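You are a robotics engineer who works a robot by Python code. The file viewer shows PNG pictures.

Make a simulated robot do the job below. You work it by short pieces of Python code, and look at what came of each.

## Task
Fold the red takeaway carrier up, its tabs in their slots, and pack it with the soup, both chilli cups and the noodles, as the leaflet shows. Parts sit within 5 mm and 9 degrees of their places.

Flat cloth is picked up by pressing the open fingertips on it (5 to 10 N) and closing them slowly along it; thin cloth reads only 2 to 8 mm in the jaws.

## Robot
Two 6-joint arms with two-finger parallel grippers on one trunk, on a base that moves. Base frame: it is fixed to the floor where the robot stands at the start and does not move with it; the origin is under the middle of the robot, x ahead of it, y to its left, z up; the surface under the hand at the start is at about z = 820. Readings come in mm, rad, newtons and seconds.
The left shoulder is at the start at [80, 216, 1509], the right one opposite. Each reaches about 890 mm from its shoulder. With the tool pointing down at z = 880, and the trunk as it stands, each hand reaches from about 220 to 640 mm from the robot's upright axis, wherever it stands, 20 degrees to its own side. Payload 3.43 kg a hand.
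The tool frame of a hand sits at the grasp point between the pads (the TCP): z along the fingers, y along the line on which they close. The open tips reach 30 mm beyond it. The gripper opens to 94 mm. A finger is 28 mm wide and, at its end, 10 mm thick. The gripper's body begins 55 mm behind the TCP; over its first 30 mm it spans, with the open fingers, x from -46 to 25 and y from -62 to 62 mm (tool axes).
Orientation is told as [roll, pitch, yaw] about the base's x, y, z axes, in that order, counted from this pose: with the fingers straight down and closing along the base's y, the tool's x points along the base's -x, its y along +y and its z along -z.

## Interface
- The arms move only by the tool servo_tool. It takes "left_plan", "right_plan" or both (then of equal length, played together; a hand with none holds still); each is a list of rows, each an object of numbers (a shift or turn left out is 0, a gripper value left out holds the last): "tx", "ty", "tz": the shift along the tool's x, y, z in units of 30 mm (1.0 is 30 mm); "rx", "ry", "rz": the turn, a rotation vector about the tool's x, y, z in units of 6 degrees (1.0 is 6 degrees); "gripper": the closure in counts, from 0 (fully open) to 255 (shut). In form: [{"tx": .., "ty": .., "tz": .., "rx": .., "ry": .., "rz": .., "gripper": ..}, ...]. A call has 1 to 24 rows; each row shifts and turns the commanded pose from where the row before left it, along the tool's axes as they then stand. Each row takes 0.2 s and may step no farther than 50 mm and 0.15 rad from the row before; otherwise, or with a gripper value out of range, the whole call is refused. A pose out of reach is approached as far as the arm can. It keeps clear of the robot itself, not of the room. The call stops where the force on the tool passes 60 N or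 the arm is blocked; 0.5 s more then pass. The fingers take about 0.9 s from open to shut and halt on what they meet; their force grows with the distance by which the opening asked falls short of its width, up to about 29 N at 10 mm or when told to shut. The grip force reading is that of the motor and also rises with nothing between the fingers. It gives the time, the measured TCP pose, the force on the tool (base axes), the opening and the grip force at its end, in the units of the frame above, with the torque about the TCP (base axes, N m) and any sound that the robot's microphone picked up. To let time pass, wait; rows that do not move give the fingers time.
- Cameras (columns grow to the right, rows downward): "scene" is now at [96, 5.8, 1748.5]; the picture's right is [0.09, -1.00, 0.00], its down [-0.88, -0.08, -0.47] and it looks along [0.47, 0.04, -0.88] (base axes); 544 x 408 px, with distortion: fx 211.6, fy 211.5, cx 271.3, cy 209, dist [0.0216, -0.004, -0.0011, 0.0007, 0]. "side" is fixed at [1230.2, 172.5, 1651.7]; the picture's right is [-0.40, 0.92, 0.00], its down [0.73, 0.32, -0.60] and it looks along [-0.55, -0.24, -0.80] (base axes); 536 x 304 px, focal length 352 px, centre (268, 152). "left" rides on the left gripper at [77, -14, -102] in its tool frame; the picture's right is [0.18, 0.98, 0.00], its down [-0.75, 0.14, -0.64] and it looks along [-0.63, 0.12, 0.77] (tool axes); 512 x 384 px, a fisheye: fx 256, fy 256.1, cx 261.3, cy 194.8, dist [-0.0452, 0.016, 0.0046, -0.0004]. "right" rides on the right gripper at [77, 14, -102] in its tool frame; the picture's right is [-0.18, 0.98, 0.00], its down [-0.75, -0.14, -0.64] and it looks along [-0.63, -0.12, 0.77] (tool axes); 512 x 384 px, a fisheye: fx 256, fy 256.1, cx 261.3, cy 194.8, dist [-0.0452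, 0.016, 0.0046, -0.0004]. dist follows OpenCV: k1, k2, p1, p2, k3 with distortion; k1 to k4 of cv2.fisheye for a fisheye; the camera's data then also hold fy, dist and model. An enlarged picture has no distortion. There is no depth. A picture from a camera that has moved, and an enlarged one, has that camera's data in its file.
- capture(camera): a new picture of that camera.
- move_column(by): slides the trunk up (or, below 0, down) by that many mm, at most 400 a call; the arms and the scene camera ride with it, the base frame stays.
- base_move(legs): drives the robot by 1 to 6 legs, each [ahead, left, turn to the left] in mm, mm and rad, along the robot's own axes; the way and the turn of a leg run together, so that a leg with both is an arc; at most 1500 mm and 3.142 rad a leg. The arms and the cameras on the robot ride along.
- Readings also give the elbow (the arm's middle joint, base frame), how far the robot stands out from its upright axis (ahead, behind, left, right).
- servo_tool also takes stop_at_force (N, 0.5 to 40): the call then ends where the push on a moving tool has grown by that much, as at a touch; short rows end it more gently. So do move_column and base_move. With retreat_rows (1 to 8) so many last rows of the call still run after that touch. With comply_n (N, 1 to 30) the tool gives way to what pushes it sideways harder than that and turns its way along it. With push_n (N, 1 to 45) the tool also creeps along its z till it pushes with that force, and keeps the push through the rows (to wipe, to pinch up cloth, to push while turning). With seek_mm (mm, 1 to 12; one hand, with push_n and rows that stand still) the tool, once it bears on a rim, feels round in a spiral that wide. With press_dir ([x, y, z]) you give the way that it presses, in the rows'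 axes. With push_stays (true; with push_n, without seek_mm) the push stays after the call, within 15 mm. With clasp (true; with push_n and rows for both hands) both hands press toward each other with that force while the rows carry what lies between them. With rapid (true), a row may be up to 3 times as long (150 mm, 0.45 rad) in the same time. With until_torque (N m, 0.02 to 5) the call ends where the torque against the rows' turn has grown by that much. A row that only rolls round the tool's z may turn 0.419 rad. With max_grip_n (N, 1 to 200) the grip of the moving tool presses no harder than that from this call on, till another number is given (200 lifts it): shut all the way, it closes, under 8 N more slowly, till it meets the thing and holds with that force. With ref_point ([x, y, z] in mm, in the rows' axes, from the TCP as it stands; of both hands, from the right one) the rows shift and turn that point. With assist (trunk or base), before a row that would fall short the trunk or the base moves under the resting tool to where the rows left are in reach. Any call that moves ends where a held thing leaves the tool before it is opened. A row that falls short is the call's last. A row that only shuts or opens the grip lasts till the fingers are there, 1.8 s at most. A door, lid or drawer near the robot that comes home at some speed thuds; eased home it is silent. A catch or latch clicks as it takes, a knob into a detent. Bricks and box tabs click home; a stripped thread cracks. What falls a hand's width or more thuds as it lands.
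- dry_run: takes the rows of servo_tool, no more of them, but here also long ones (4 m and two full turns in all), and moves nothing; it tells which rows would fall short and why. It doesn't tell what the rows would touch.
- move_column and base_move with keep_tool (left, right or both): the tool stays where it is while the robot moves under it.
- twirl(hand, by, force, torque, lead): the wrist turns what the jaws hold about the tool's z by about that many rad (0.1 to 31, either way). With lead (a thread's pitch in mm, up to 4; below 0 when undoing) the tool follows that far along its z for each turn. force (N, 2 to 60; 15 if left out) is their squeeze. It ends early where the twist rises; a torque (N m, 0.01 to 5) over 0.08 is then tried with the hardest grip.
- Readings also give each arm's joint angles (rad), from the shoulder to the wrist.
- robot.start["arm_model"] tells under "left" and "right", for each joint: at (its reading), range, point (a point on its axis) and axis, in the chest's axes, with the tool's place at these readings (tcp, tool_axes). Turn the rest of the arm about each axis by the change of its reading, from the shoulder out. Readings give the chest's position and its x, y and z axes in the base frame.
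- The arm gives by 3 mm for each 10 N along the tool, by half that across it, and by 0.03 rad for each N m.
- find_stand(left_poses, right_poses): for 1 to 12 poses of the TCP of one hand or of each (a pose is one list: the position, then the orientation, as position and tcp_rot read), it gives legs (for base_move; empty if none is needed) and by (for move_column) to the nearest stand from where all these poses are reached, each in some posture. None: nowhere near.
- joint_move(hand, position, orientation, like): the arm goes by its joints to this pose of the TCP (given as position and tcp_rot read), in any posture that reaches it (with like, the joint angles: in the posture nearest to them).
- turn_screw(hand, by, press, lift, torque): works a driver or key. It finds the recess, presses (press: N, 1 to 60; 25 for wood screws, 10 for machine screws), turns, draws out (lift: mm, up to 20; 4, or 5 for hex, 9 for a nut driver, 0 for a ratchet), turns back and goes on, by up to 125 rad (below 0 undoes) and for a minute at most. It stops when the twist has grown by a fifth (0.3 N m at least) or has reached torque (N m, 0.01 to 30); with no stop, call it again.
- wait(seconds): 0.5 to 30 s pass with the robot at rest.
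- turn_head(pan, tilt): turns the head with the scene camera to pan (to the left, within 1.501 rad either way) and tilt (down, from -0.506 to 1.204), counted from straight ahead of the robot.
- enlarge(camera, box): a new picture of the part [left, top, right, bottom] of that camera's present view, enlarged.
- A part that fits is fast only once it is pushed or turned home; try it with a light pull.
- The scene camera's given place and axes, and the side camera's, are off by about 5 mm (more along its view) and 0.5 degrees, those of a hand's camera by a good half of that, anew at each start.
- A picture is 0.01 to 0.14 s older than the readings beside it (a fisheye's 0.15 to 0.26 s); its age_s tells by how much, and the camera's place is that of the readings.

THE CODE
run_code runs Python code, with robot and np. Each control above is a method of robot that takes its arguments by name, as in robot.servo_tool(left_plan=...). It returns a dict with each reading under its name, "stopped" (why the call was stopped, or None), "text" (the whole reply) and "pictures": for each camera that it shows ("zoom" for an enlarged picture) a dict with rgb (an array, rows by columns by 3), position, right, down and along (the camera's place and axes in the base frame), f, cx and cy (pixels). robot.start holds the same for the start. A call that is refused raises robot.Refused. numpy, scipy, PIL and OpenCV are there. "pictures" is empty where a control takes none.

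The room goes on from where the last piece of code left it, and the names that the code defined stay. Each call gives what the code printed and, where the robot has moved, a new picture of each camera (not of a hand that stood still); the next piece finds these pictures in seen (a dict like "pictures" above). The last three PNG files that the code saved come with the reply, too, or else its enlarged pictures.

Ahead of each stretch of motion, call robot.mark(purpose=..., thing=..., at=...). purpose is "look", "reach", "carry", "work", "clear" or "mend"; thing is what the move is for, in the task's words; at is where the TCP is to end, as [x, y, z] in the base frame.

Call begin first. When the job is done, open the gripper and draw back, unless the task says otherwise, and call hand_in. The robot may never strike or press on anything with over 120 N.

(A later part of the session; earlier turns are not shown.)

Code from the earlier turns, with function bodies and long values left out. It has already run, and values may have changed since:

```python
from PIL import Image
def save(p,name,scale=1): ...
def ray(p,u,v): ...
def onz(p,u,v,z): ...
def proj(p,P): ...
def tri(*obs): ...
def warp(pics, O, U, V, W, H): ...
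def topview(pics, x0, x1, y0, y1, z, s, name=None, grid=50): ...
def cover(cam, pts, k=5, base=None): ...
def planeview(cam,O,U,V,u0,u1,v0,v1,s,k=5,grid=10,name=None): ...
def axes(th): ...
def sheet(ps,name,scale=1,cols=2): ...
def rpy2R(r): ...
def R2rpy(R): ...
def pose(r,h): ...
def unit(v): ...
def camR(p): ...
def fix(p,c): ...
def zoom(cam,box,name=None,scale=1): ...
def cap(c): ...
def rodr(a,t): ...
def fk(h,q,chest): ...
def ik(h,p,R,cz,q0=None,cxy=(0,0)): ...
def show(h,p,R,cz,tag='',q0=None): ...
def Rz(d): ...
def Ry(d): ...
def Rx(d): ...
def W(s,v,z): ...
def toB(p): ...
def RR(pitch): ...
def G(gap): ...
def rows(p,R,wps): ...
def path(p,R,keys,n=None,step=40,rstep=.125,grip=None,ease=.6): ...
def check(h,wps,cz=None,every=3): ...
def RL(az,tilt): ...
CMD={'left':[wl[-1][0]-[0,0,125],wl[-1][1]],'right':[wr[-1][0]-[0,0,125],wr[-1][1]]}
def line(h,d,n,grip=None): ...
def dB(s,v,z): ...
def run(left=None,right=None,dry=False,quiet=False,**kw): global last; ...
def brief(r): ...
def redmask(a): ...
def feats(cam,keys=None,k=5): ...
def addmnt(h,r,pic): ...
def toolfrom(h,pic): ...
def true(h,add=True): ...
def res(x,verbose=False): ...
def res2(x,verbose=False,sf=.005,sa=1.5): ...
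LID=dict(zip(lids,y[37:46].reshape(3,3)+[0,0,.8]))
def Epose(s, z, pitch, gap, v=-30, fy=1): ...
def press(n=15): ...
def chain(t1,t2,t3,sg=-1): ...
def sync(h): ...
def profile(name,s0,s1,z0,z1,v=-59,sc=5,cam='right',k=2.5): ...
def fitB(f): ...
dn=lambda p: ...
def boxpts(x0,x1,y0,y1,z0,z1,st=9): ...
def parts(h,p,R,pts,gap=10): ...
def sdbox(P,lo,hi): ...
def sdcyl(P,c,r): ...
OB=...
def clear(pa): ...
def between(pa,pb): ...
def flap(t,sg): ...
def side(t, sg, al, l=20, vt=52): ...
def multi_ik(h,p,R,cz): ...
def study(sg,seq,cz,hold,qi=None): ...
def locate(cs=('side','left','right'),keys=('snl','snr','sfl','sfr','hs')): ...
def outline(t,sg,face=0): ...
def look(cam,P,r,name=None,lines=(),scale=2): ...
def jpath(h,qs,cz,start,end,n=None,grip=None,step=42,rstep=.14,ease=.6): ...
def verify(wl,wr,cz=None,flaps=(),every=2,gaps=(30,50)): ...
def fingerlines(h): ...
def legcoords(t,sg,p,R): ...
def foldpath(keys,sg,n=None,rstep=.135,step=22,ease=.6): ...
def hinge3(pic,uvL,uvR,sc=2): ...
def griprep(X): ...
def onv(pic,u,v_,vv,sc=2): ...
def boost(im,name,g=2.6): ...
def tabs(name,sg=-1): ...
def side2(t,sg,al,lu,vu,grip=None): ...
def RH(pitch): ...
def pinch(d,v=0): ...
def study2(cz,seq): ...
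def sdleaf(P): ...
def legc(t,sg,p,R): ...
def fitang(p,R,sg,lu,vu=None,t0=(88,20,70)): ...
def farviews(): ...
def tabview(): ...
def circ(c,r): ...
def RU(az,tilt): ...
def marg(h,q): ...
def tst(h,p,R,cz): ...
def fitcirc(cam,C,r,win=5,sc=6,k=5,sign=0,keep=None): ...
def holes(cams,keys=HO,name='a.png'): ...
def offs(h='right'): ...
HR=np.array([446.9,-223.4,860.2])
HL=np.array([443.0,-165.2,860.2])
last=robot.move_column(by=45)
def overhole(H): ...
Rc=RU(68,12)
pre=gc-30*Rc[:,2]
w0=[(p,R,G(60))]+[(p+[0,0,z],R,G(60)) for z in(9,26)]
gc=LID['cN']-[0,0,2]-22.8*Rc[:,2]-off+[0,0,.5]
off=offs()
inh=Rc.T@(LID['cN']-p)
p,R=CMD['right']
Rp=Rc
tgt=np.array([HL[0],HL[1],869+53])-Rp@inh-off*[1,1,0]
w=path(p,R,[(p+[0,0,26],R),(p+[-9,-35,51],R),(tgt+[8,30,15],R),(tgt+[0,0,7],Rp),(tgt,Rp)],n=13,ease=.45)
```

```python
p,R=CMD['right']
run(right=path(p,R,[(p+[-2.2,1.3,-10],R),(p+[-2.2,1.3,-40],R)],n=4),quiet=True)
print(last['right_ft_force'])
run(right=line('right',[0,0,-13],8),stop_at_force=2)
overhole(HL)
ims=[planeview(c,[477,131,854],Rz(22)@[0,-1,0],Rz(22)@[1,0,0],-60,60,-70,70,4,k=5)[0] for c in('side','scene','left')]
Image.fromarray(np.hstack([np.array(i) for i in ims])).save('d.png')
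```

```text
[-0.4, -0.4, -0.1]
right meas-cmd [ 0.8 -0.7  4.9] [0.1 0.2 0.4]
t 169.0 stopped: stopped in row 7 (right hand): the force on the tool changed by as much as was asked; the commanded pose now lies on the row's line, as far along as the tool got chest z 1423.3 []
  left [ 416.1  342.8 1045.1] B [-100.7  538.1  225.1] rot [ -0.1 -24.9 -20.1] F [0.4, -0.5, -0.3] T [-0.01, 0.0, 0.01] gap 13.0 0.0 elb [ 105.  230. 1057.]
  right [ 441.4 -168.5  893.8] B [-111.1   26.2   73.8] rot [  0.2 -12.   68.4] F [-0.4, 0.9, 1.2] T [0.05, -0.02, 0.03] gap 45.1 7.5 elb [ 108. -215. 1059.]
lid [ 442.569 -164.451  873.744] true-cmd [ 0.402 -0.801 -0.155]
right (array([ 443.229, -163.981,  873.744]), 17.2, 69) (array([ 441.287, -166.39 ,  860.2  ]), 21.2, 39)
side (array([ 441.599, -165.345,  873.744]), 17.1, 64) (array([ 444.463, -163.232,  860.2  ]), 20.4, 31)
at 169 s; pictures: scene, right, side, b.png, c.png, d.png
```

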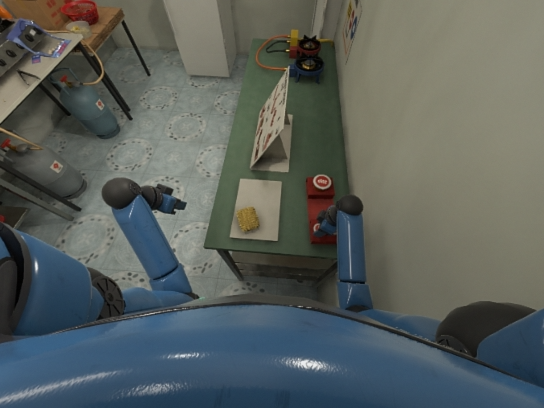

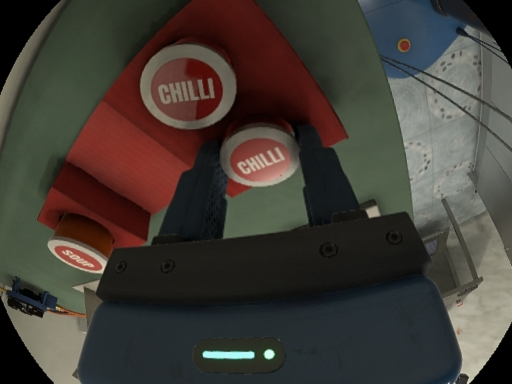

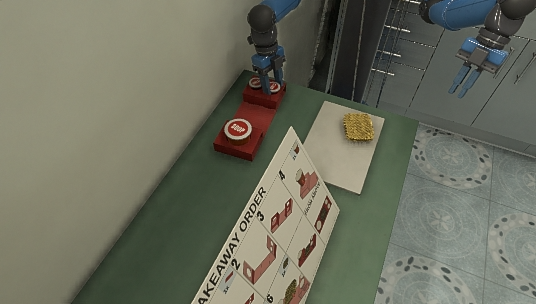

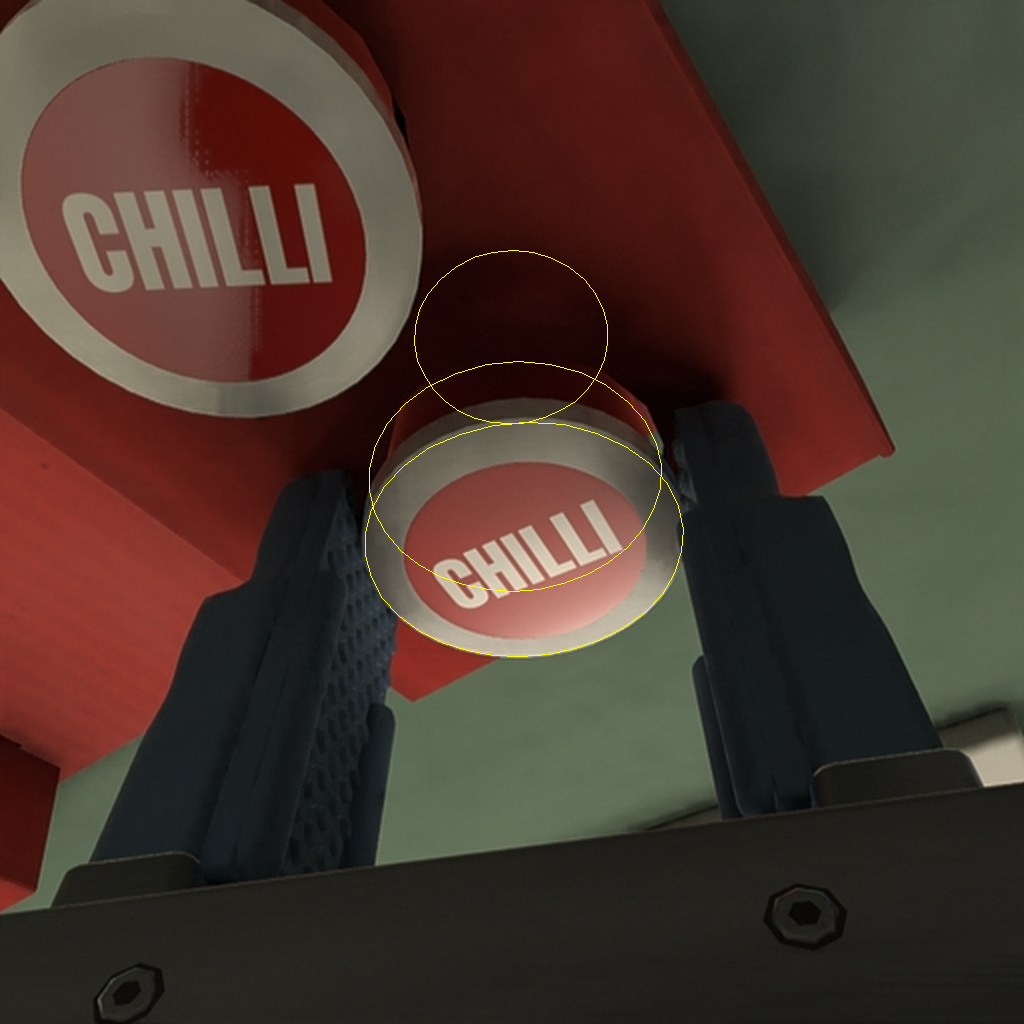

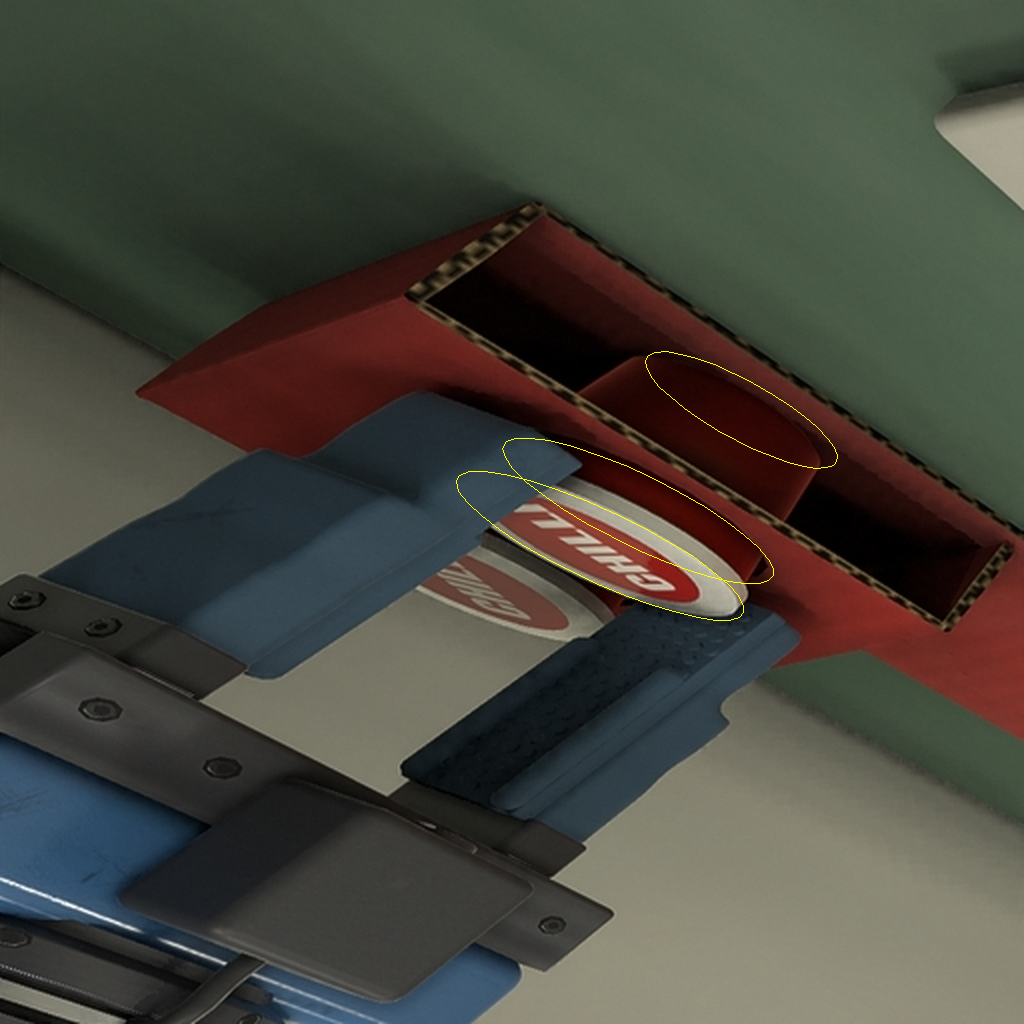

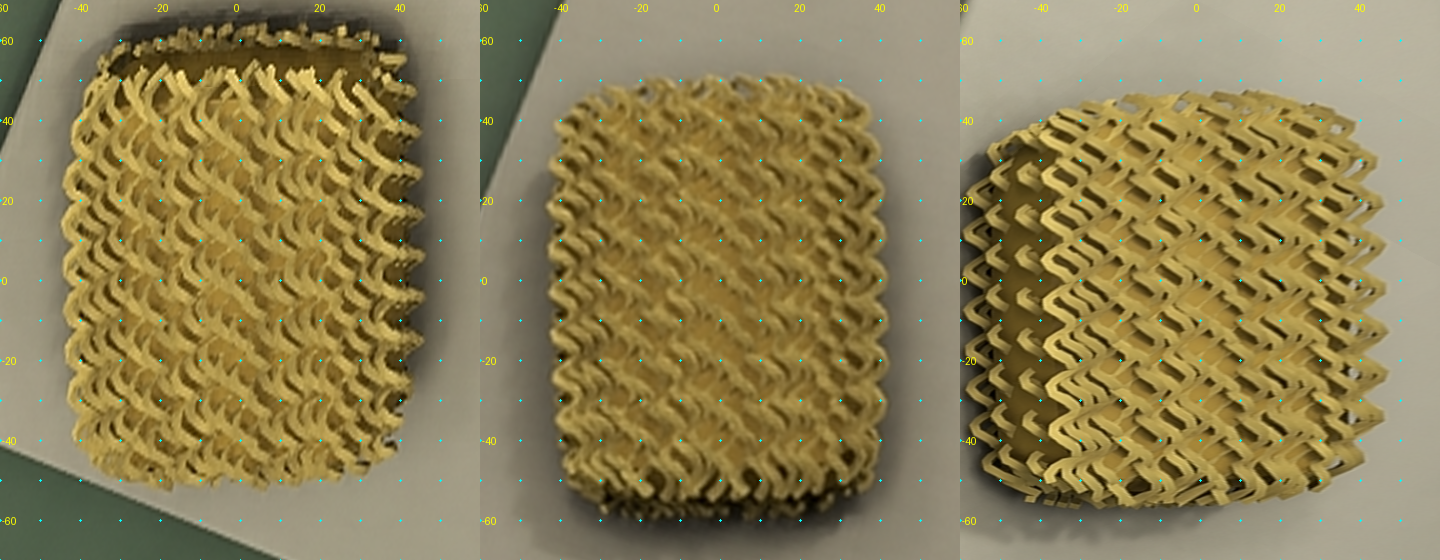

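```python
p,R=CMD['right']
NC=np.array([477,131,847.])+Rz(22)@[-.8,.8,0];Rn=RU(22,10);gn=NC-21.5*Rn[:,2];pre=gn-42*Rn[:,2]
w0=[(p,R,G(56))]+[(p+[0,0,z],R,G(56)) for z in(9,26)]
w=path(p+[0,0,26],R,[(p+[2,25,44],RU(64,12)),(pre+[-3,-45,16],RU(27,10)),(pre,Rn)],n=12,grip=0,ease=.7)
verify(None,w,every=3,gaps=(13,94))
robot.mark(purpose='clear',thing='second chilli cup',at=[float(x) for x in w0[-1][0]])
run(right=w0[:1],quiet=True);print(last['right_finger_gap']);assert last['right_finger_gap']>52
robot.mark(purpose='reach',thing='noodles',at=[float(x) for x in gn])
run(right=w0[1:]+w);print(offs())
ims=[planeview(c,[*NC[:2],855],Rz(22)@[0,-1,0],Rz(22)@[1,0,0],-60,60,-70,70,5,k=4)[0] for c in('right',)]
Image.fromarray(np.hstack([np.array(i) for i in ims])).save('a.png')
look('side',W(0,0,20),170,'b.png')
look('side',NC+[0,0,10],90,'c.png')
```

```text
0  r e0 [-0.07 -0.01  1.93  0.19 -1.81 -1.02] [ 442. -153.  934.] (54, 'upper', 'wall') (320, 'upper', 'upper')
3  r e0 [-0.29  0.03  1.89  0.12 -1.76 -0.6 ] [448. -79. 937.] (55, 'upper', 'wall') (317, 'upper', 'elb')
6  r e0 [-0.51  0.13  1.76  0.04 -1.71 -0.17] [456.   4. 933.] (50, 'fing', 'nood') (250, 'body', 'body')
9  r e0 [-0.68  0.28  1.54 -0.04 -1.65  0.21] [463.  85. 925.] (35, 'fing', 'nood') (174, 'body', 'body')
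11  r e0 [-0.75  0.36  1.37 -0.06 -1.57  0.36] [466. 127. 910.] (20, 'fing', 'nood') (131, 'fing', 'body')
56.4
right meas-cmd [-1.1 -1.   1.1] [-0.  -0.2  0.5]
t 173.0 stopped: None chest z 1422.9 []
  left [ 416.3  343.1 1045. ] B [-100.4  538.3  225. ] rot [ -0.1 -24.9 -20.1] F [-0.3, -0.1, -0.1] T [-0.01, 0.01, -0.02] gap 13.0 0.1 elb [ 105.  230. 1057.]
  right [464.6 126.3 910.6] B [-67.4 318.7  90.6] rot [ -0.1 -10.2  22.5] F [-0.6, -0.3, -0.3] T [-0.01, -0.02, 0.02] gap 93.9 0.1 elb [ 196. -104. 1098.]
[-1.413 -0.681  0.972]
at 173 s; pictures: scene, right, side, a.png, b.png, c.png
```

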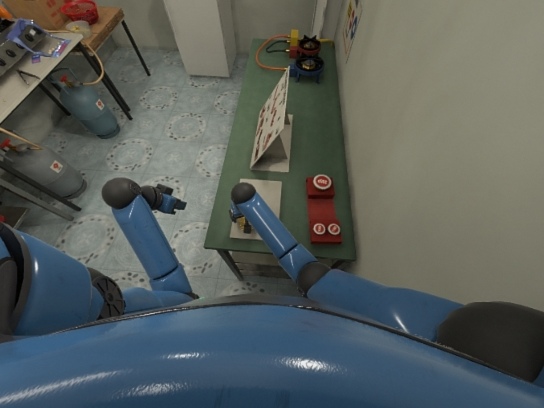

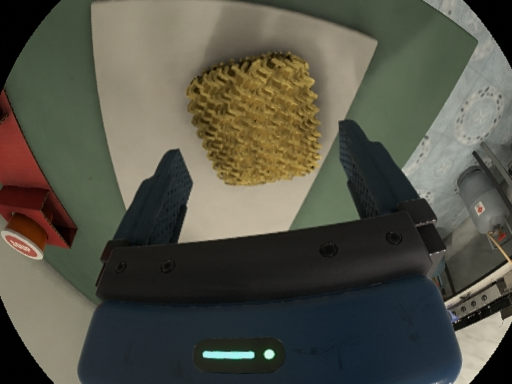

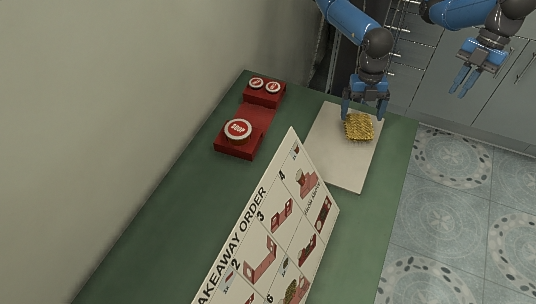

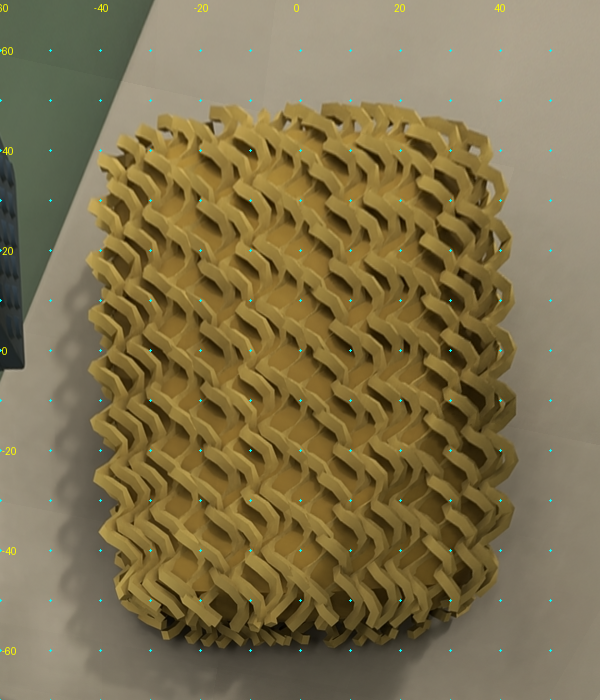

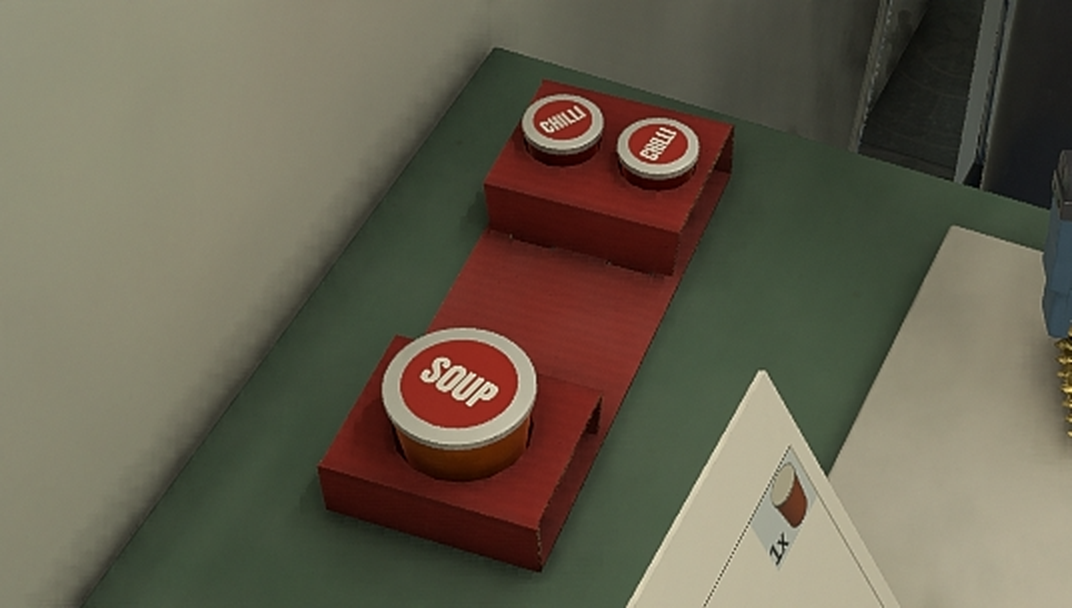

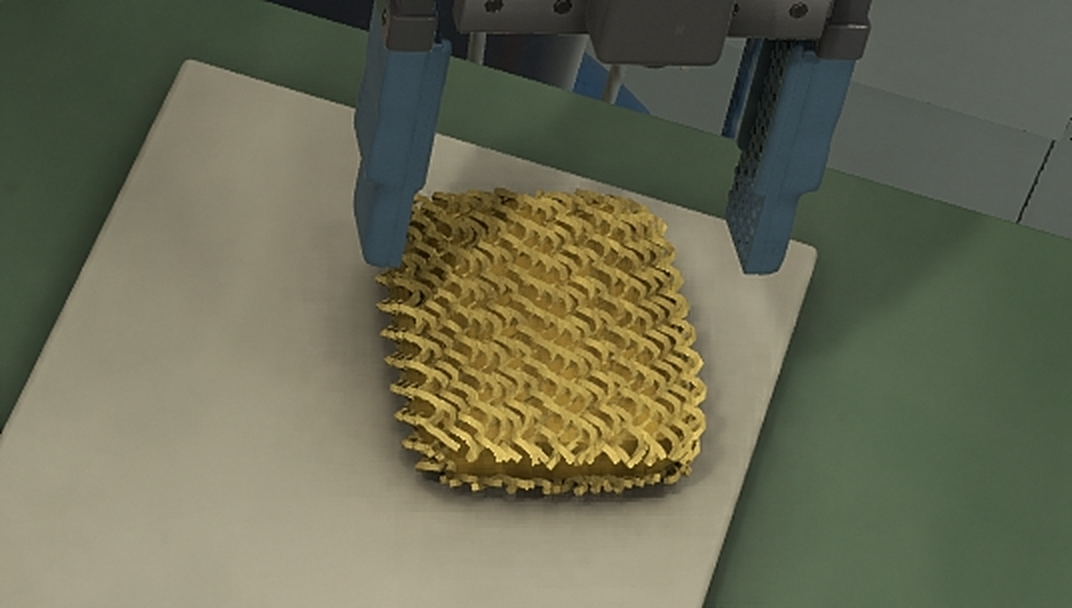

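```python
NC=NC+Rz(22)@[-1.6,-.4,0];off=offs();gn=NC-21.5*Rn[:,2]-off+[0,0,1]
w=path(*CMD['right'],[(gn-24*Rn[:,2],Rn),(gn,Rn)],n=5,grip=0)
run(right=w,quiet=True);print(last['right_ft_force'],offs())
assert np.linalg.norm(last['right_ft_force'])<3
run(right=[(gn,Rn,255)],max_grip_n=8)
off=offs();p=CMD['right'][0]+off;inh=Rn.T@(NC-p);print(off,inh)
planeview('right',[*NC[:2],855],Rz(22.5)@[0,-1,0],Rz(22.5)@[1,0,0],-60,60,-70,70,5,k=4,name='a.png')
look('left',NC+[0,0,10],80,'b.png')
look('side',NC+[0,0,10],90,'c.png')
```

```text
[0.6, 0.3, -0.5] [-2.479 -0.159  1.65 ]
right meas-cmd [-1.6  0.   1.2] [ 0.1 -0.2  0.6]
t 175.5 stopped: None chest z 1422.9 []
  left [ 416.1  342.8 1045.2] B [-100.7  538.1  225.2] rot [ -0.1 -24.9 -20.1] F [0.2, 0.2, -0.3] T [0.02, 0.0, 0.01] gap 13.0 0.1 elb [ 105.  230. 1057.]
  right [471.  129.8 869.4] B [-60.7 321.7  49.4] rot [  0.  -10.3  22.6] F [0.7, 0.0, 0.1] T [0.0, 0.02, 0.03] gap 85.0 5.3 elb [ 204. -102. 1100.]
[-1.251 -0.423  1.613] [ 0.528 -0.179 23.073]
at 176 s; pictures: scene, right, side, a.png, b.png, c.png
```

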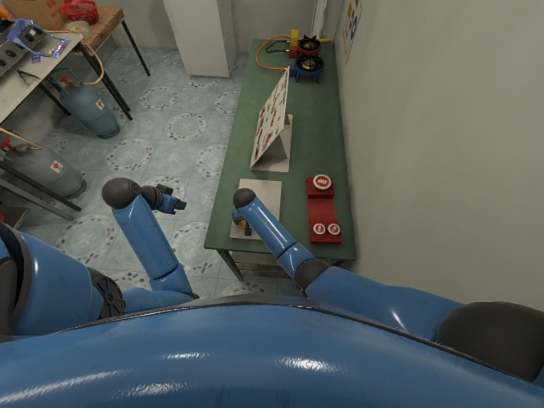

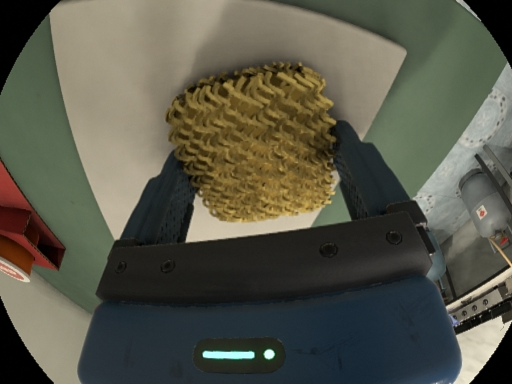

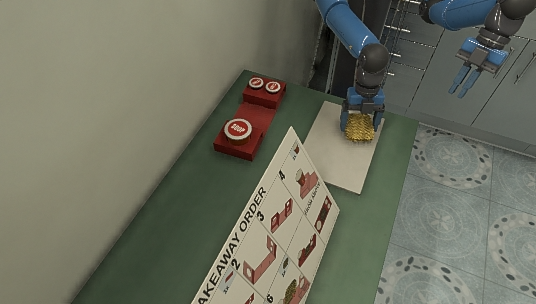

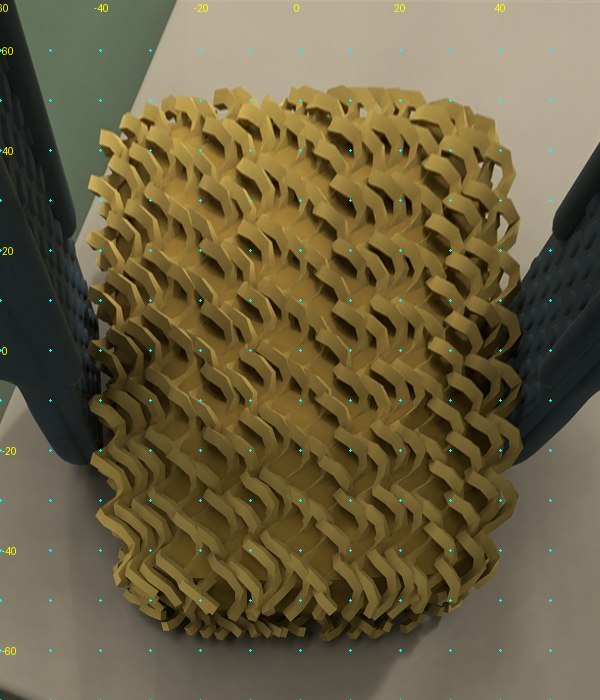

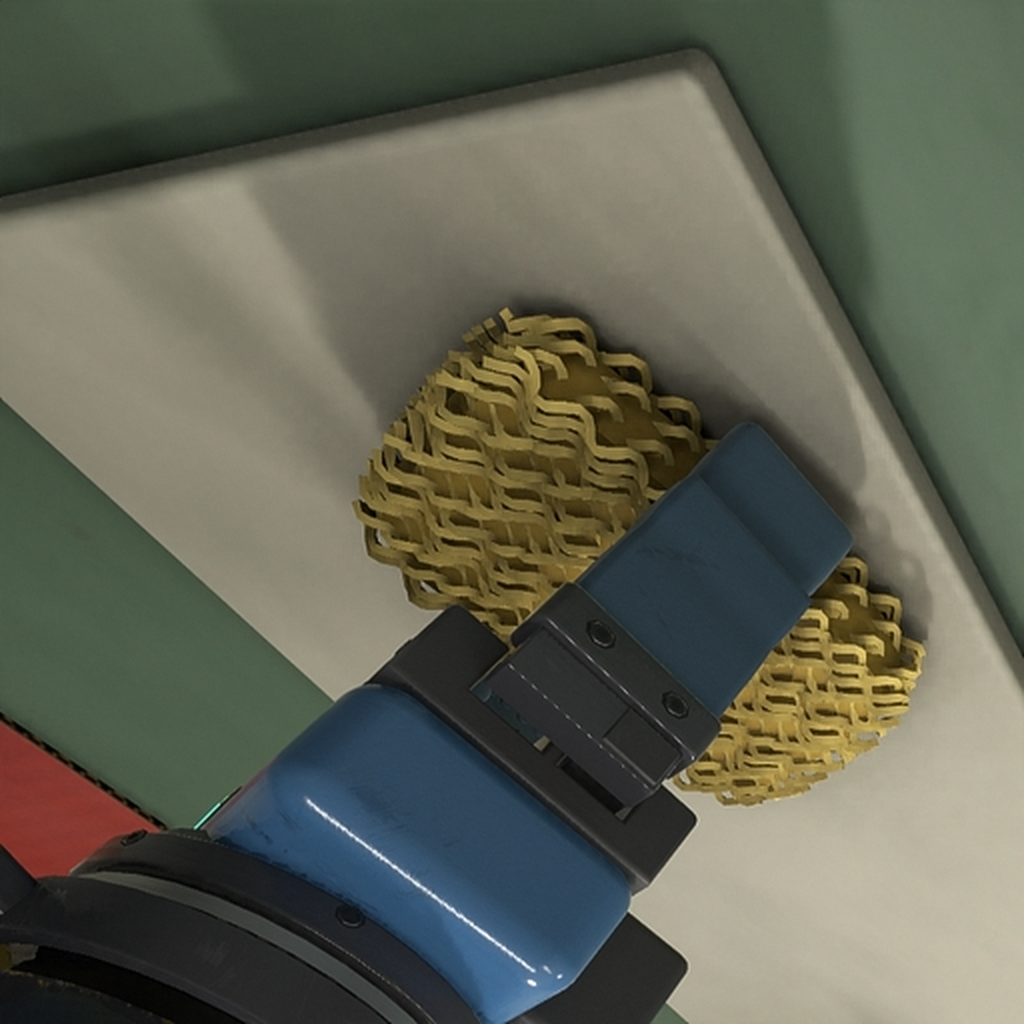

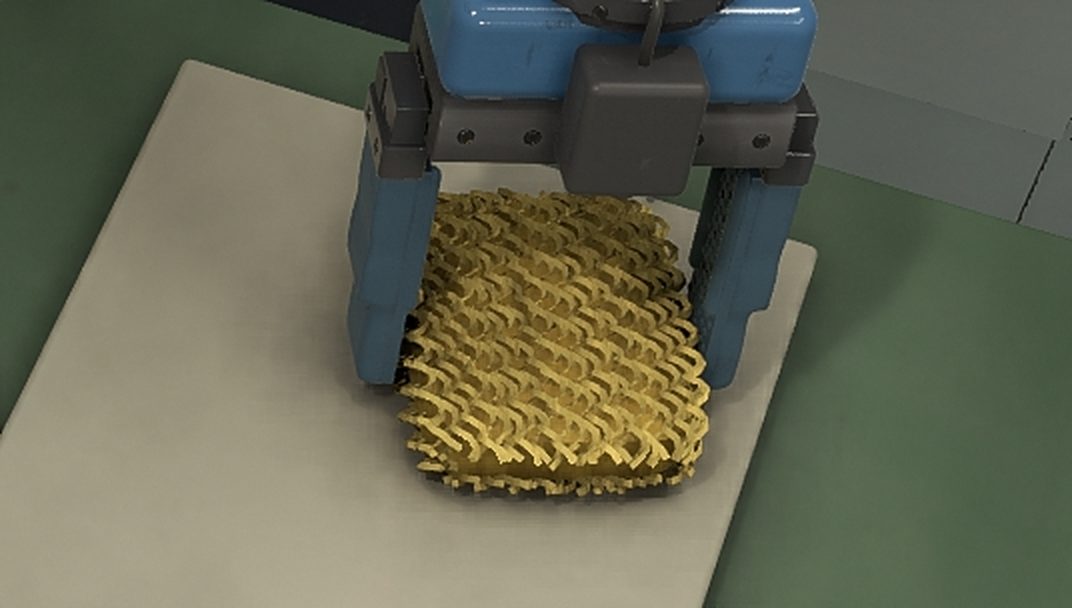

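```python
inh[1]=0;p,R=CMD['right'];Rp=RU(3.4,10);BC=np.array([552.5,-186.4,847+36.])
tgt=BC-Rp@inh-[-.7,.3,1]
w=path(p,R,[(p+[0,0,20],R),(p+[12,-36,46],RU(19,10)),(tgt+dB(-4,130,12),RU(5,10)),(tgt+dB(0,30,10),Rp),(tgt,Rp)],n=17,ease=.45)
OB.pop('nood',None)
verify(None,w,every=4,gaps=(13,85))
robot.mark(purpose='carry',thing='noodles',at=[float(x) for x in tgt-[0,0,46]])
run(right=w,max_grip_n=9)
def overbay():
    p,R=true('right',False);n=p+R@inh;print('nood',n,toB(n),'true-cmd',p-CMD['right'][0])
    ims=[planeview(c,W(0,0,z),dB(0,-1,0),dB(1,0,0),-70,70,-80,80,4,k=4)[0] for c in('right','side') for z in(n[2]+8-820,40.2)]
    Image.fromarray(np.vstack([np.hstack([np.array(i) for i in ims[:2]]),np.hstack([np.array(i) for i in ims[2:]])])).save('a.png')
    look('side',W(0,0,30),110,'b.png')
    boost(profile(None,-110,110,-15,110,v=0,sc=5,cam='left',k=5),'c.png',1.5)
overbay()
```

```text
0  r e0 [-0.75  0.39  1.24 -0.06 -1.46  0.36] [473. 130. 879.] (18, 'fing', 'tray') (139, 'fing', 'body')
4  r e0 [-0.61  0.32  1.45 -0.06 -1.61  0.33] [496.  64. 915.] (54, 'fing', 'tray') (204, 'fing', 'body')
8  r e0 [-0.43  0.28  1.51 -0.05 -1.62  0.28] [528. -22. 917.] (56, 'fing', 'tray') (291, 'upper', 'upper')
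12  r e0 [-0.23  0.24  1.56 -0.03 -1.63  0.16] [ 544. -111.  916.] (60, 'upper', 'wall') (314, 'upper', 'upper')
16  r e0 [-0.06  0.22  1.55 -0.   -1.6   0.  ] [ 550. -187.  905.] (56, 'upper', 'wall') (319, 'upper', 'upper')
right meas-cmd [1.6 1.4 0.7] [0.4 0.1 0.5]
t 179.4 stopped: None chest z 1422.9 []
  left [ 416.3  342.8 1045.1] B [-100.5  538.   225.1] rot [ -0.1 -24.9 -20.1] F [-1.0, -0.8, 0.7] T [-0.01, 0.02, 0.0] gap 13.0 0.1 elb [ 105.  230. 1057.]
  right [ 551.3 -185.5  905.5] B [-2.6  1.6 85.5] rot [  0.4 -10.    3.8] F [0.5, 0.8, -0.6] T [0.03, -0.05, -0.02] gap 85.0 8.7 elb [ 196. -209. 1080.]
nood [ 552.132 -186.481  882.751] [-1.878  0.58  62.751] true-cmd [-1.095  0.04   0.744]
at 179 s; pictures: scene, right, side, a.png, b.png, c.png
```

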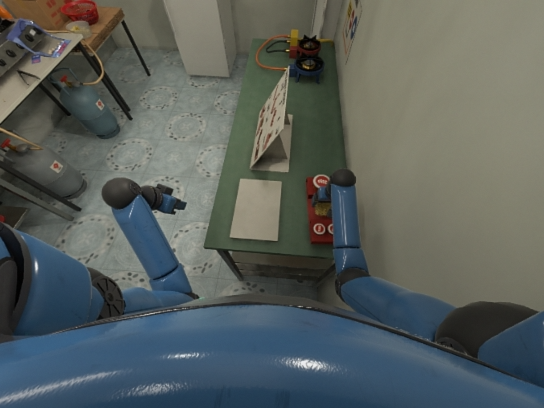

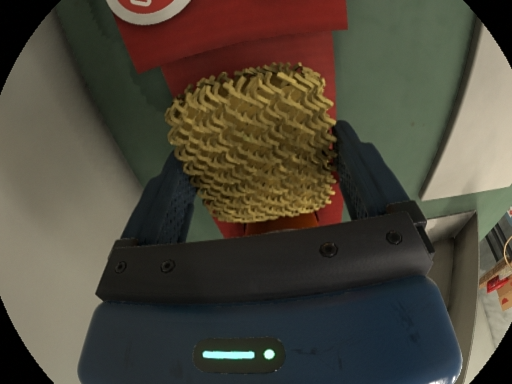

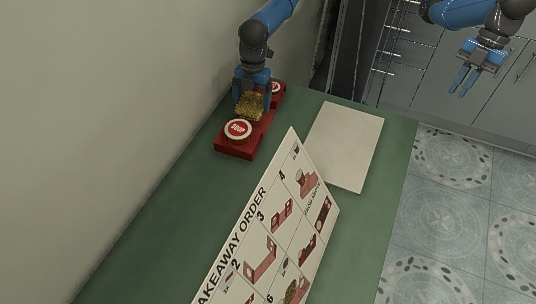

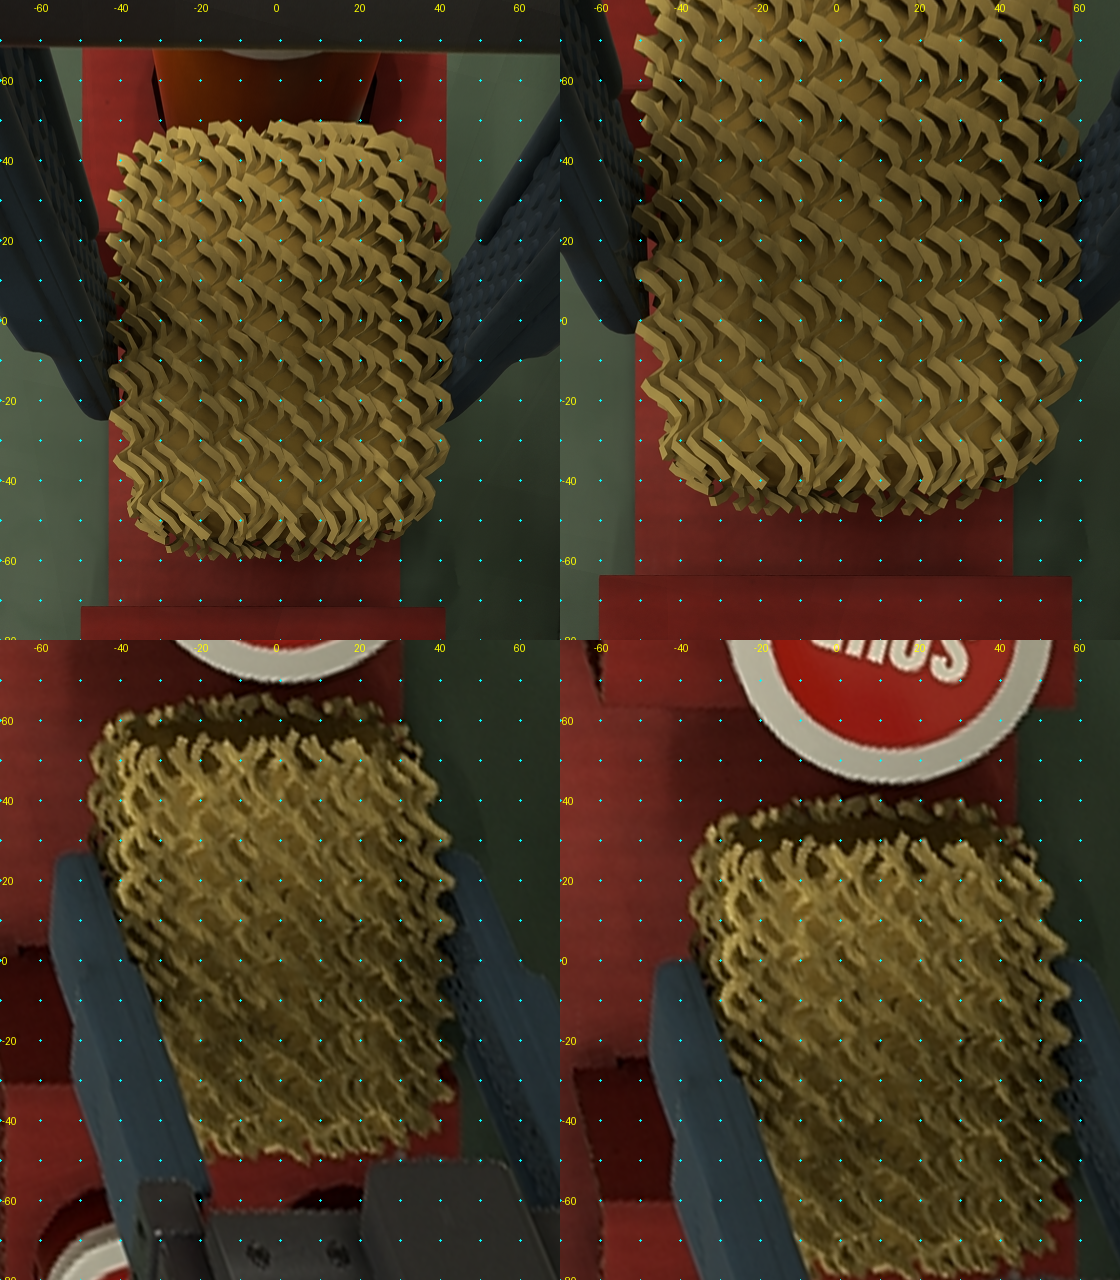

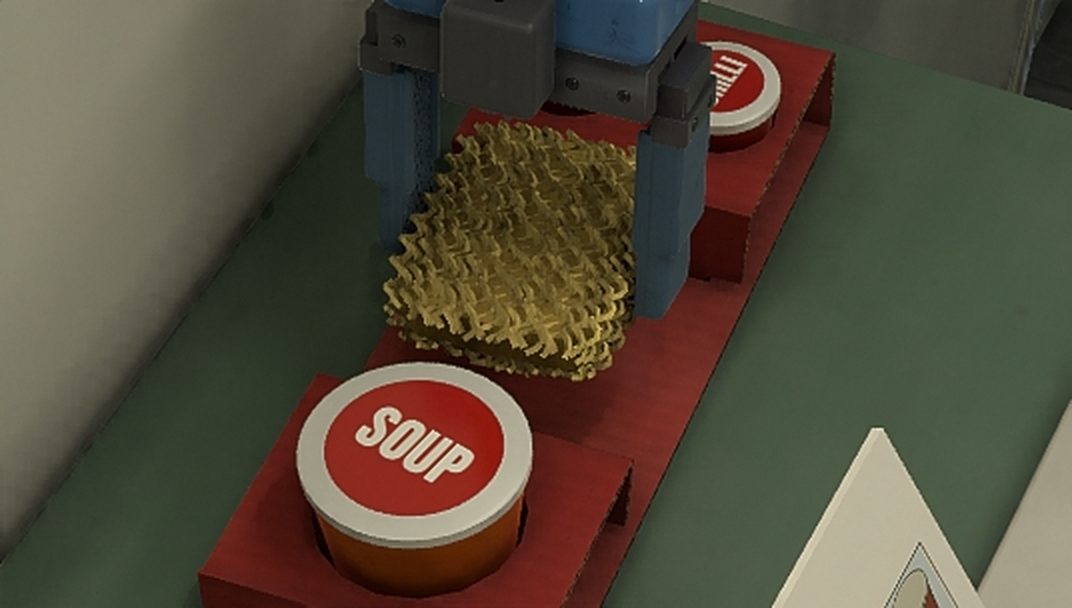

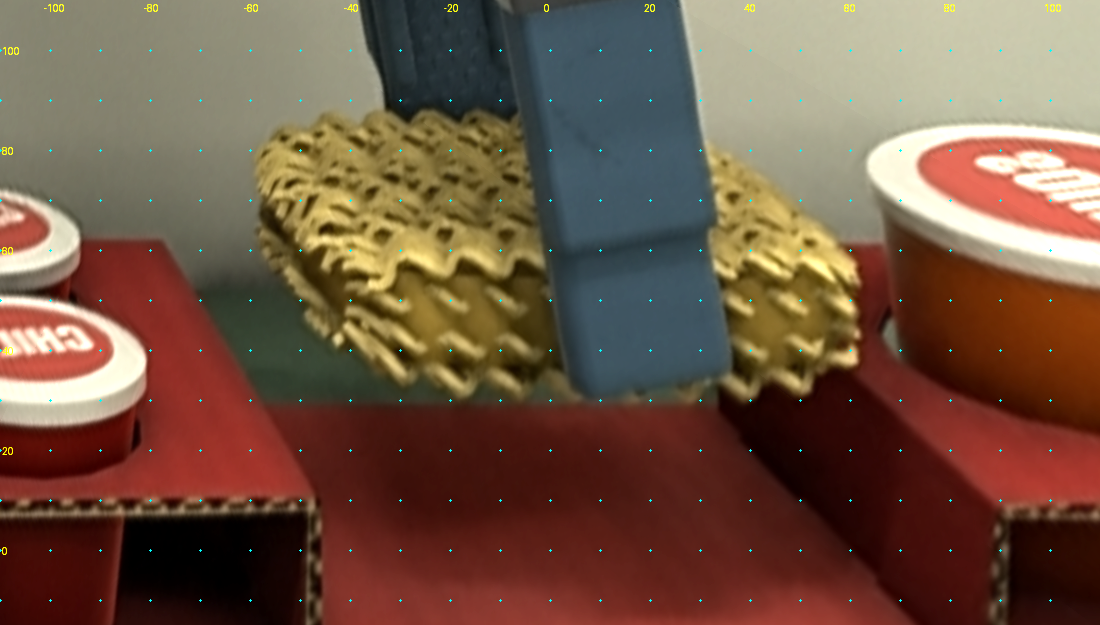

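```python
p,R=CMD['right']
run(right=path(p,R,[(p+dB(-.5,.9,-10),R),(p+dB(-.5,.9,-37),R)],n=4),quiet=True)
print(last['right_ft_force'])
run(right=line('right',[0,0,-15],9),stop_at_force=2)
overbay()
```

```text
[-0.8, 0.7, -0.9]
right meas-cmd [ 2.  -0.5  8.6] [ 0.3 -0.1  0.5]
t 182.5 stopped: stopped in row 7 (right hand): the force on the tool changed by as much as was asked; the commanded pose now lies on the row's line, as far along as the tool got chest z 1424.6 []
  left [ 416.3  342.6 1045.1] B [-100.5  537.8  225.1] rot [ -0.1 -24.9 -20.1] F [-0.2, 0.1, -0.1] T [-0.03, -0.01, -0.02] gap 13.0 0.1 elb [ 105.  230. 1057.]
  right [ 551.2 -186.5  861.4] B [-2.8  0.6 41.4] rot [  0.3 -10.1   3.8] F [0.2, -0.5, -0.5] T [-0.03, -0.05, -0.01] gap 85.0 8.8 elb [ 195. -209. 1080.]
nood [ 554.062 -185.485  839.265] [ 0.117  1.439 19.265] true-cmd [1.371 0.219 0.669]
at 182 s; pictures: scene, right, side, a.png, b.png, c.png
```

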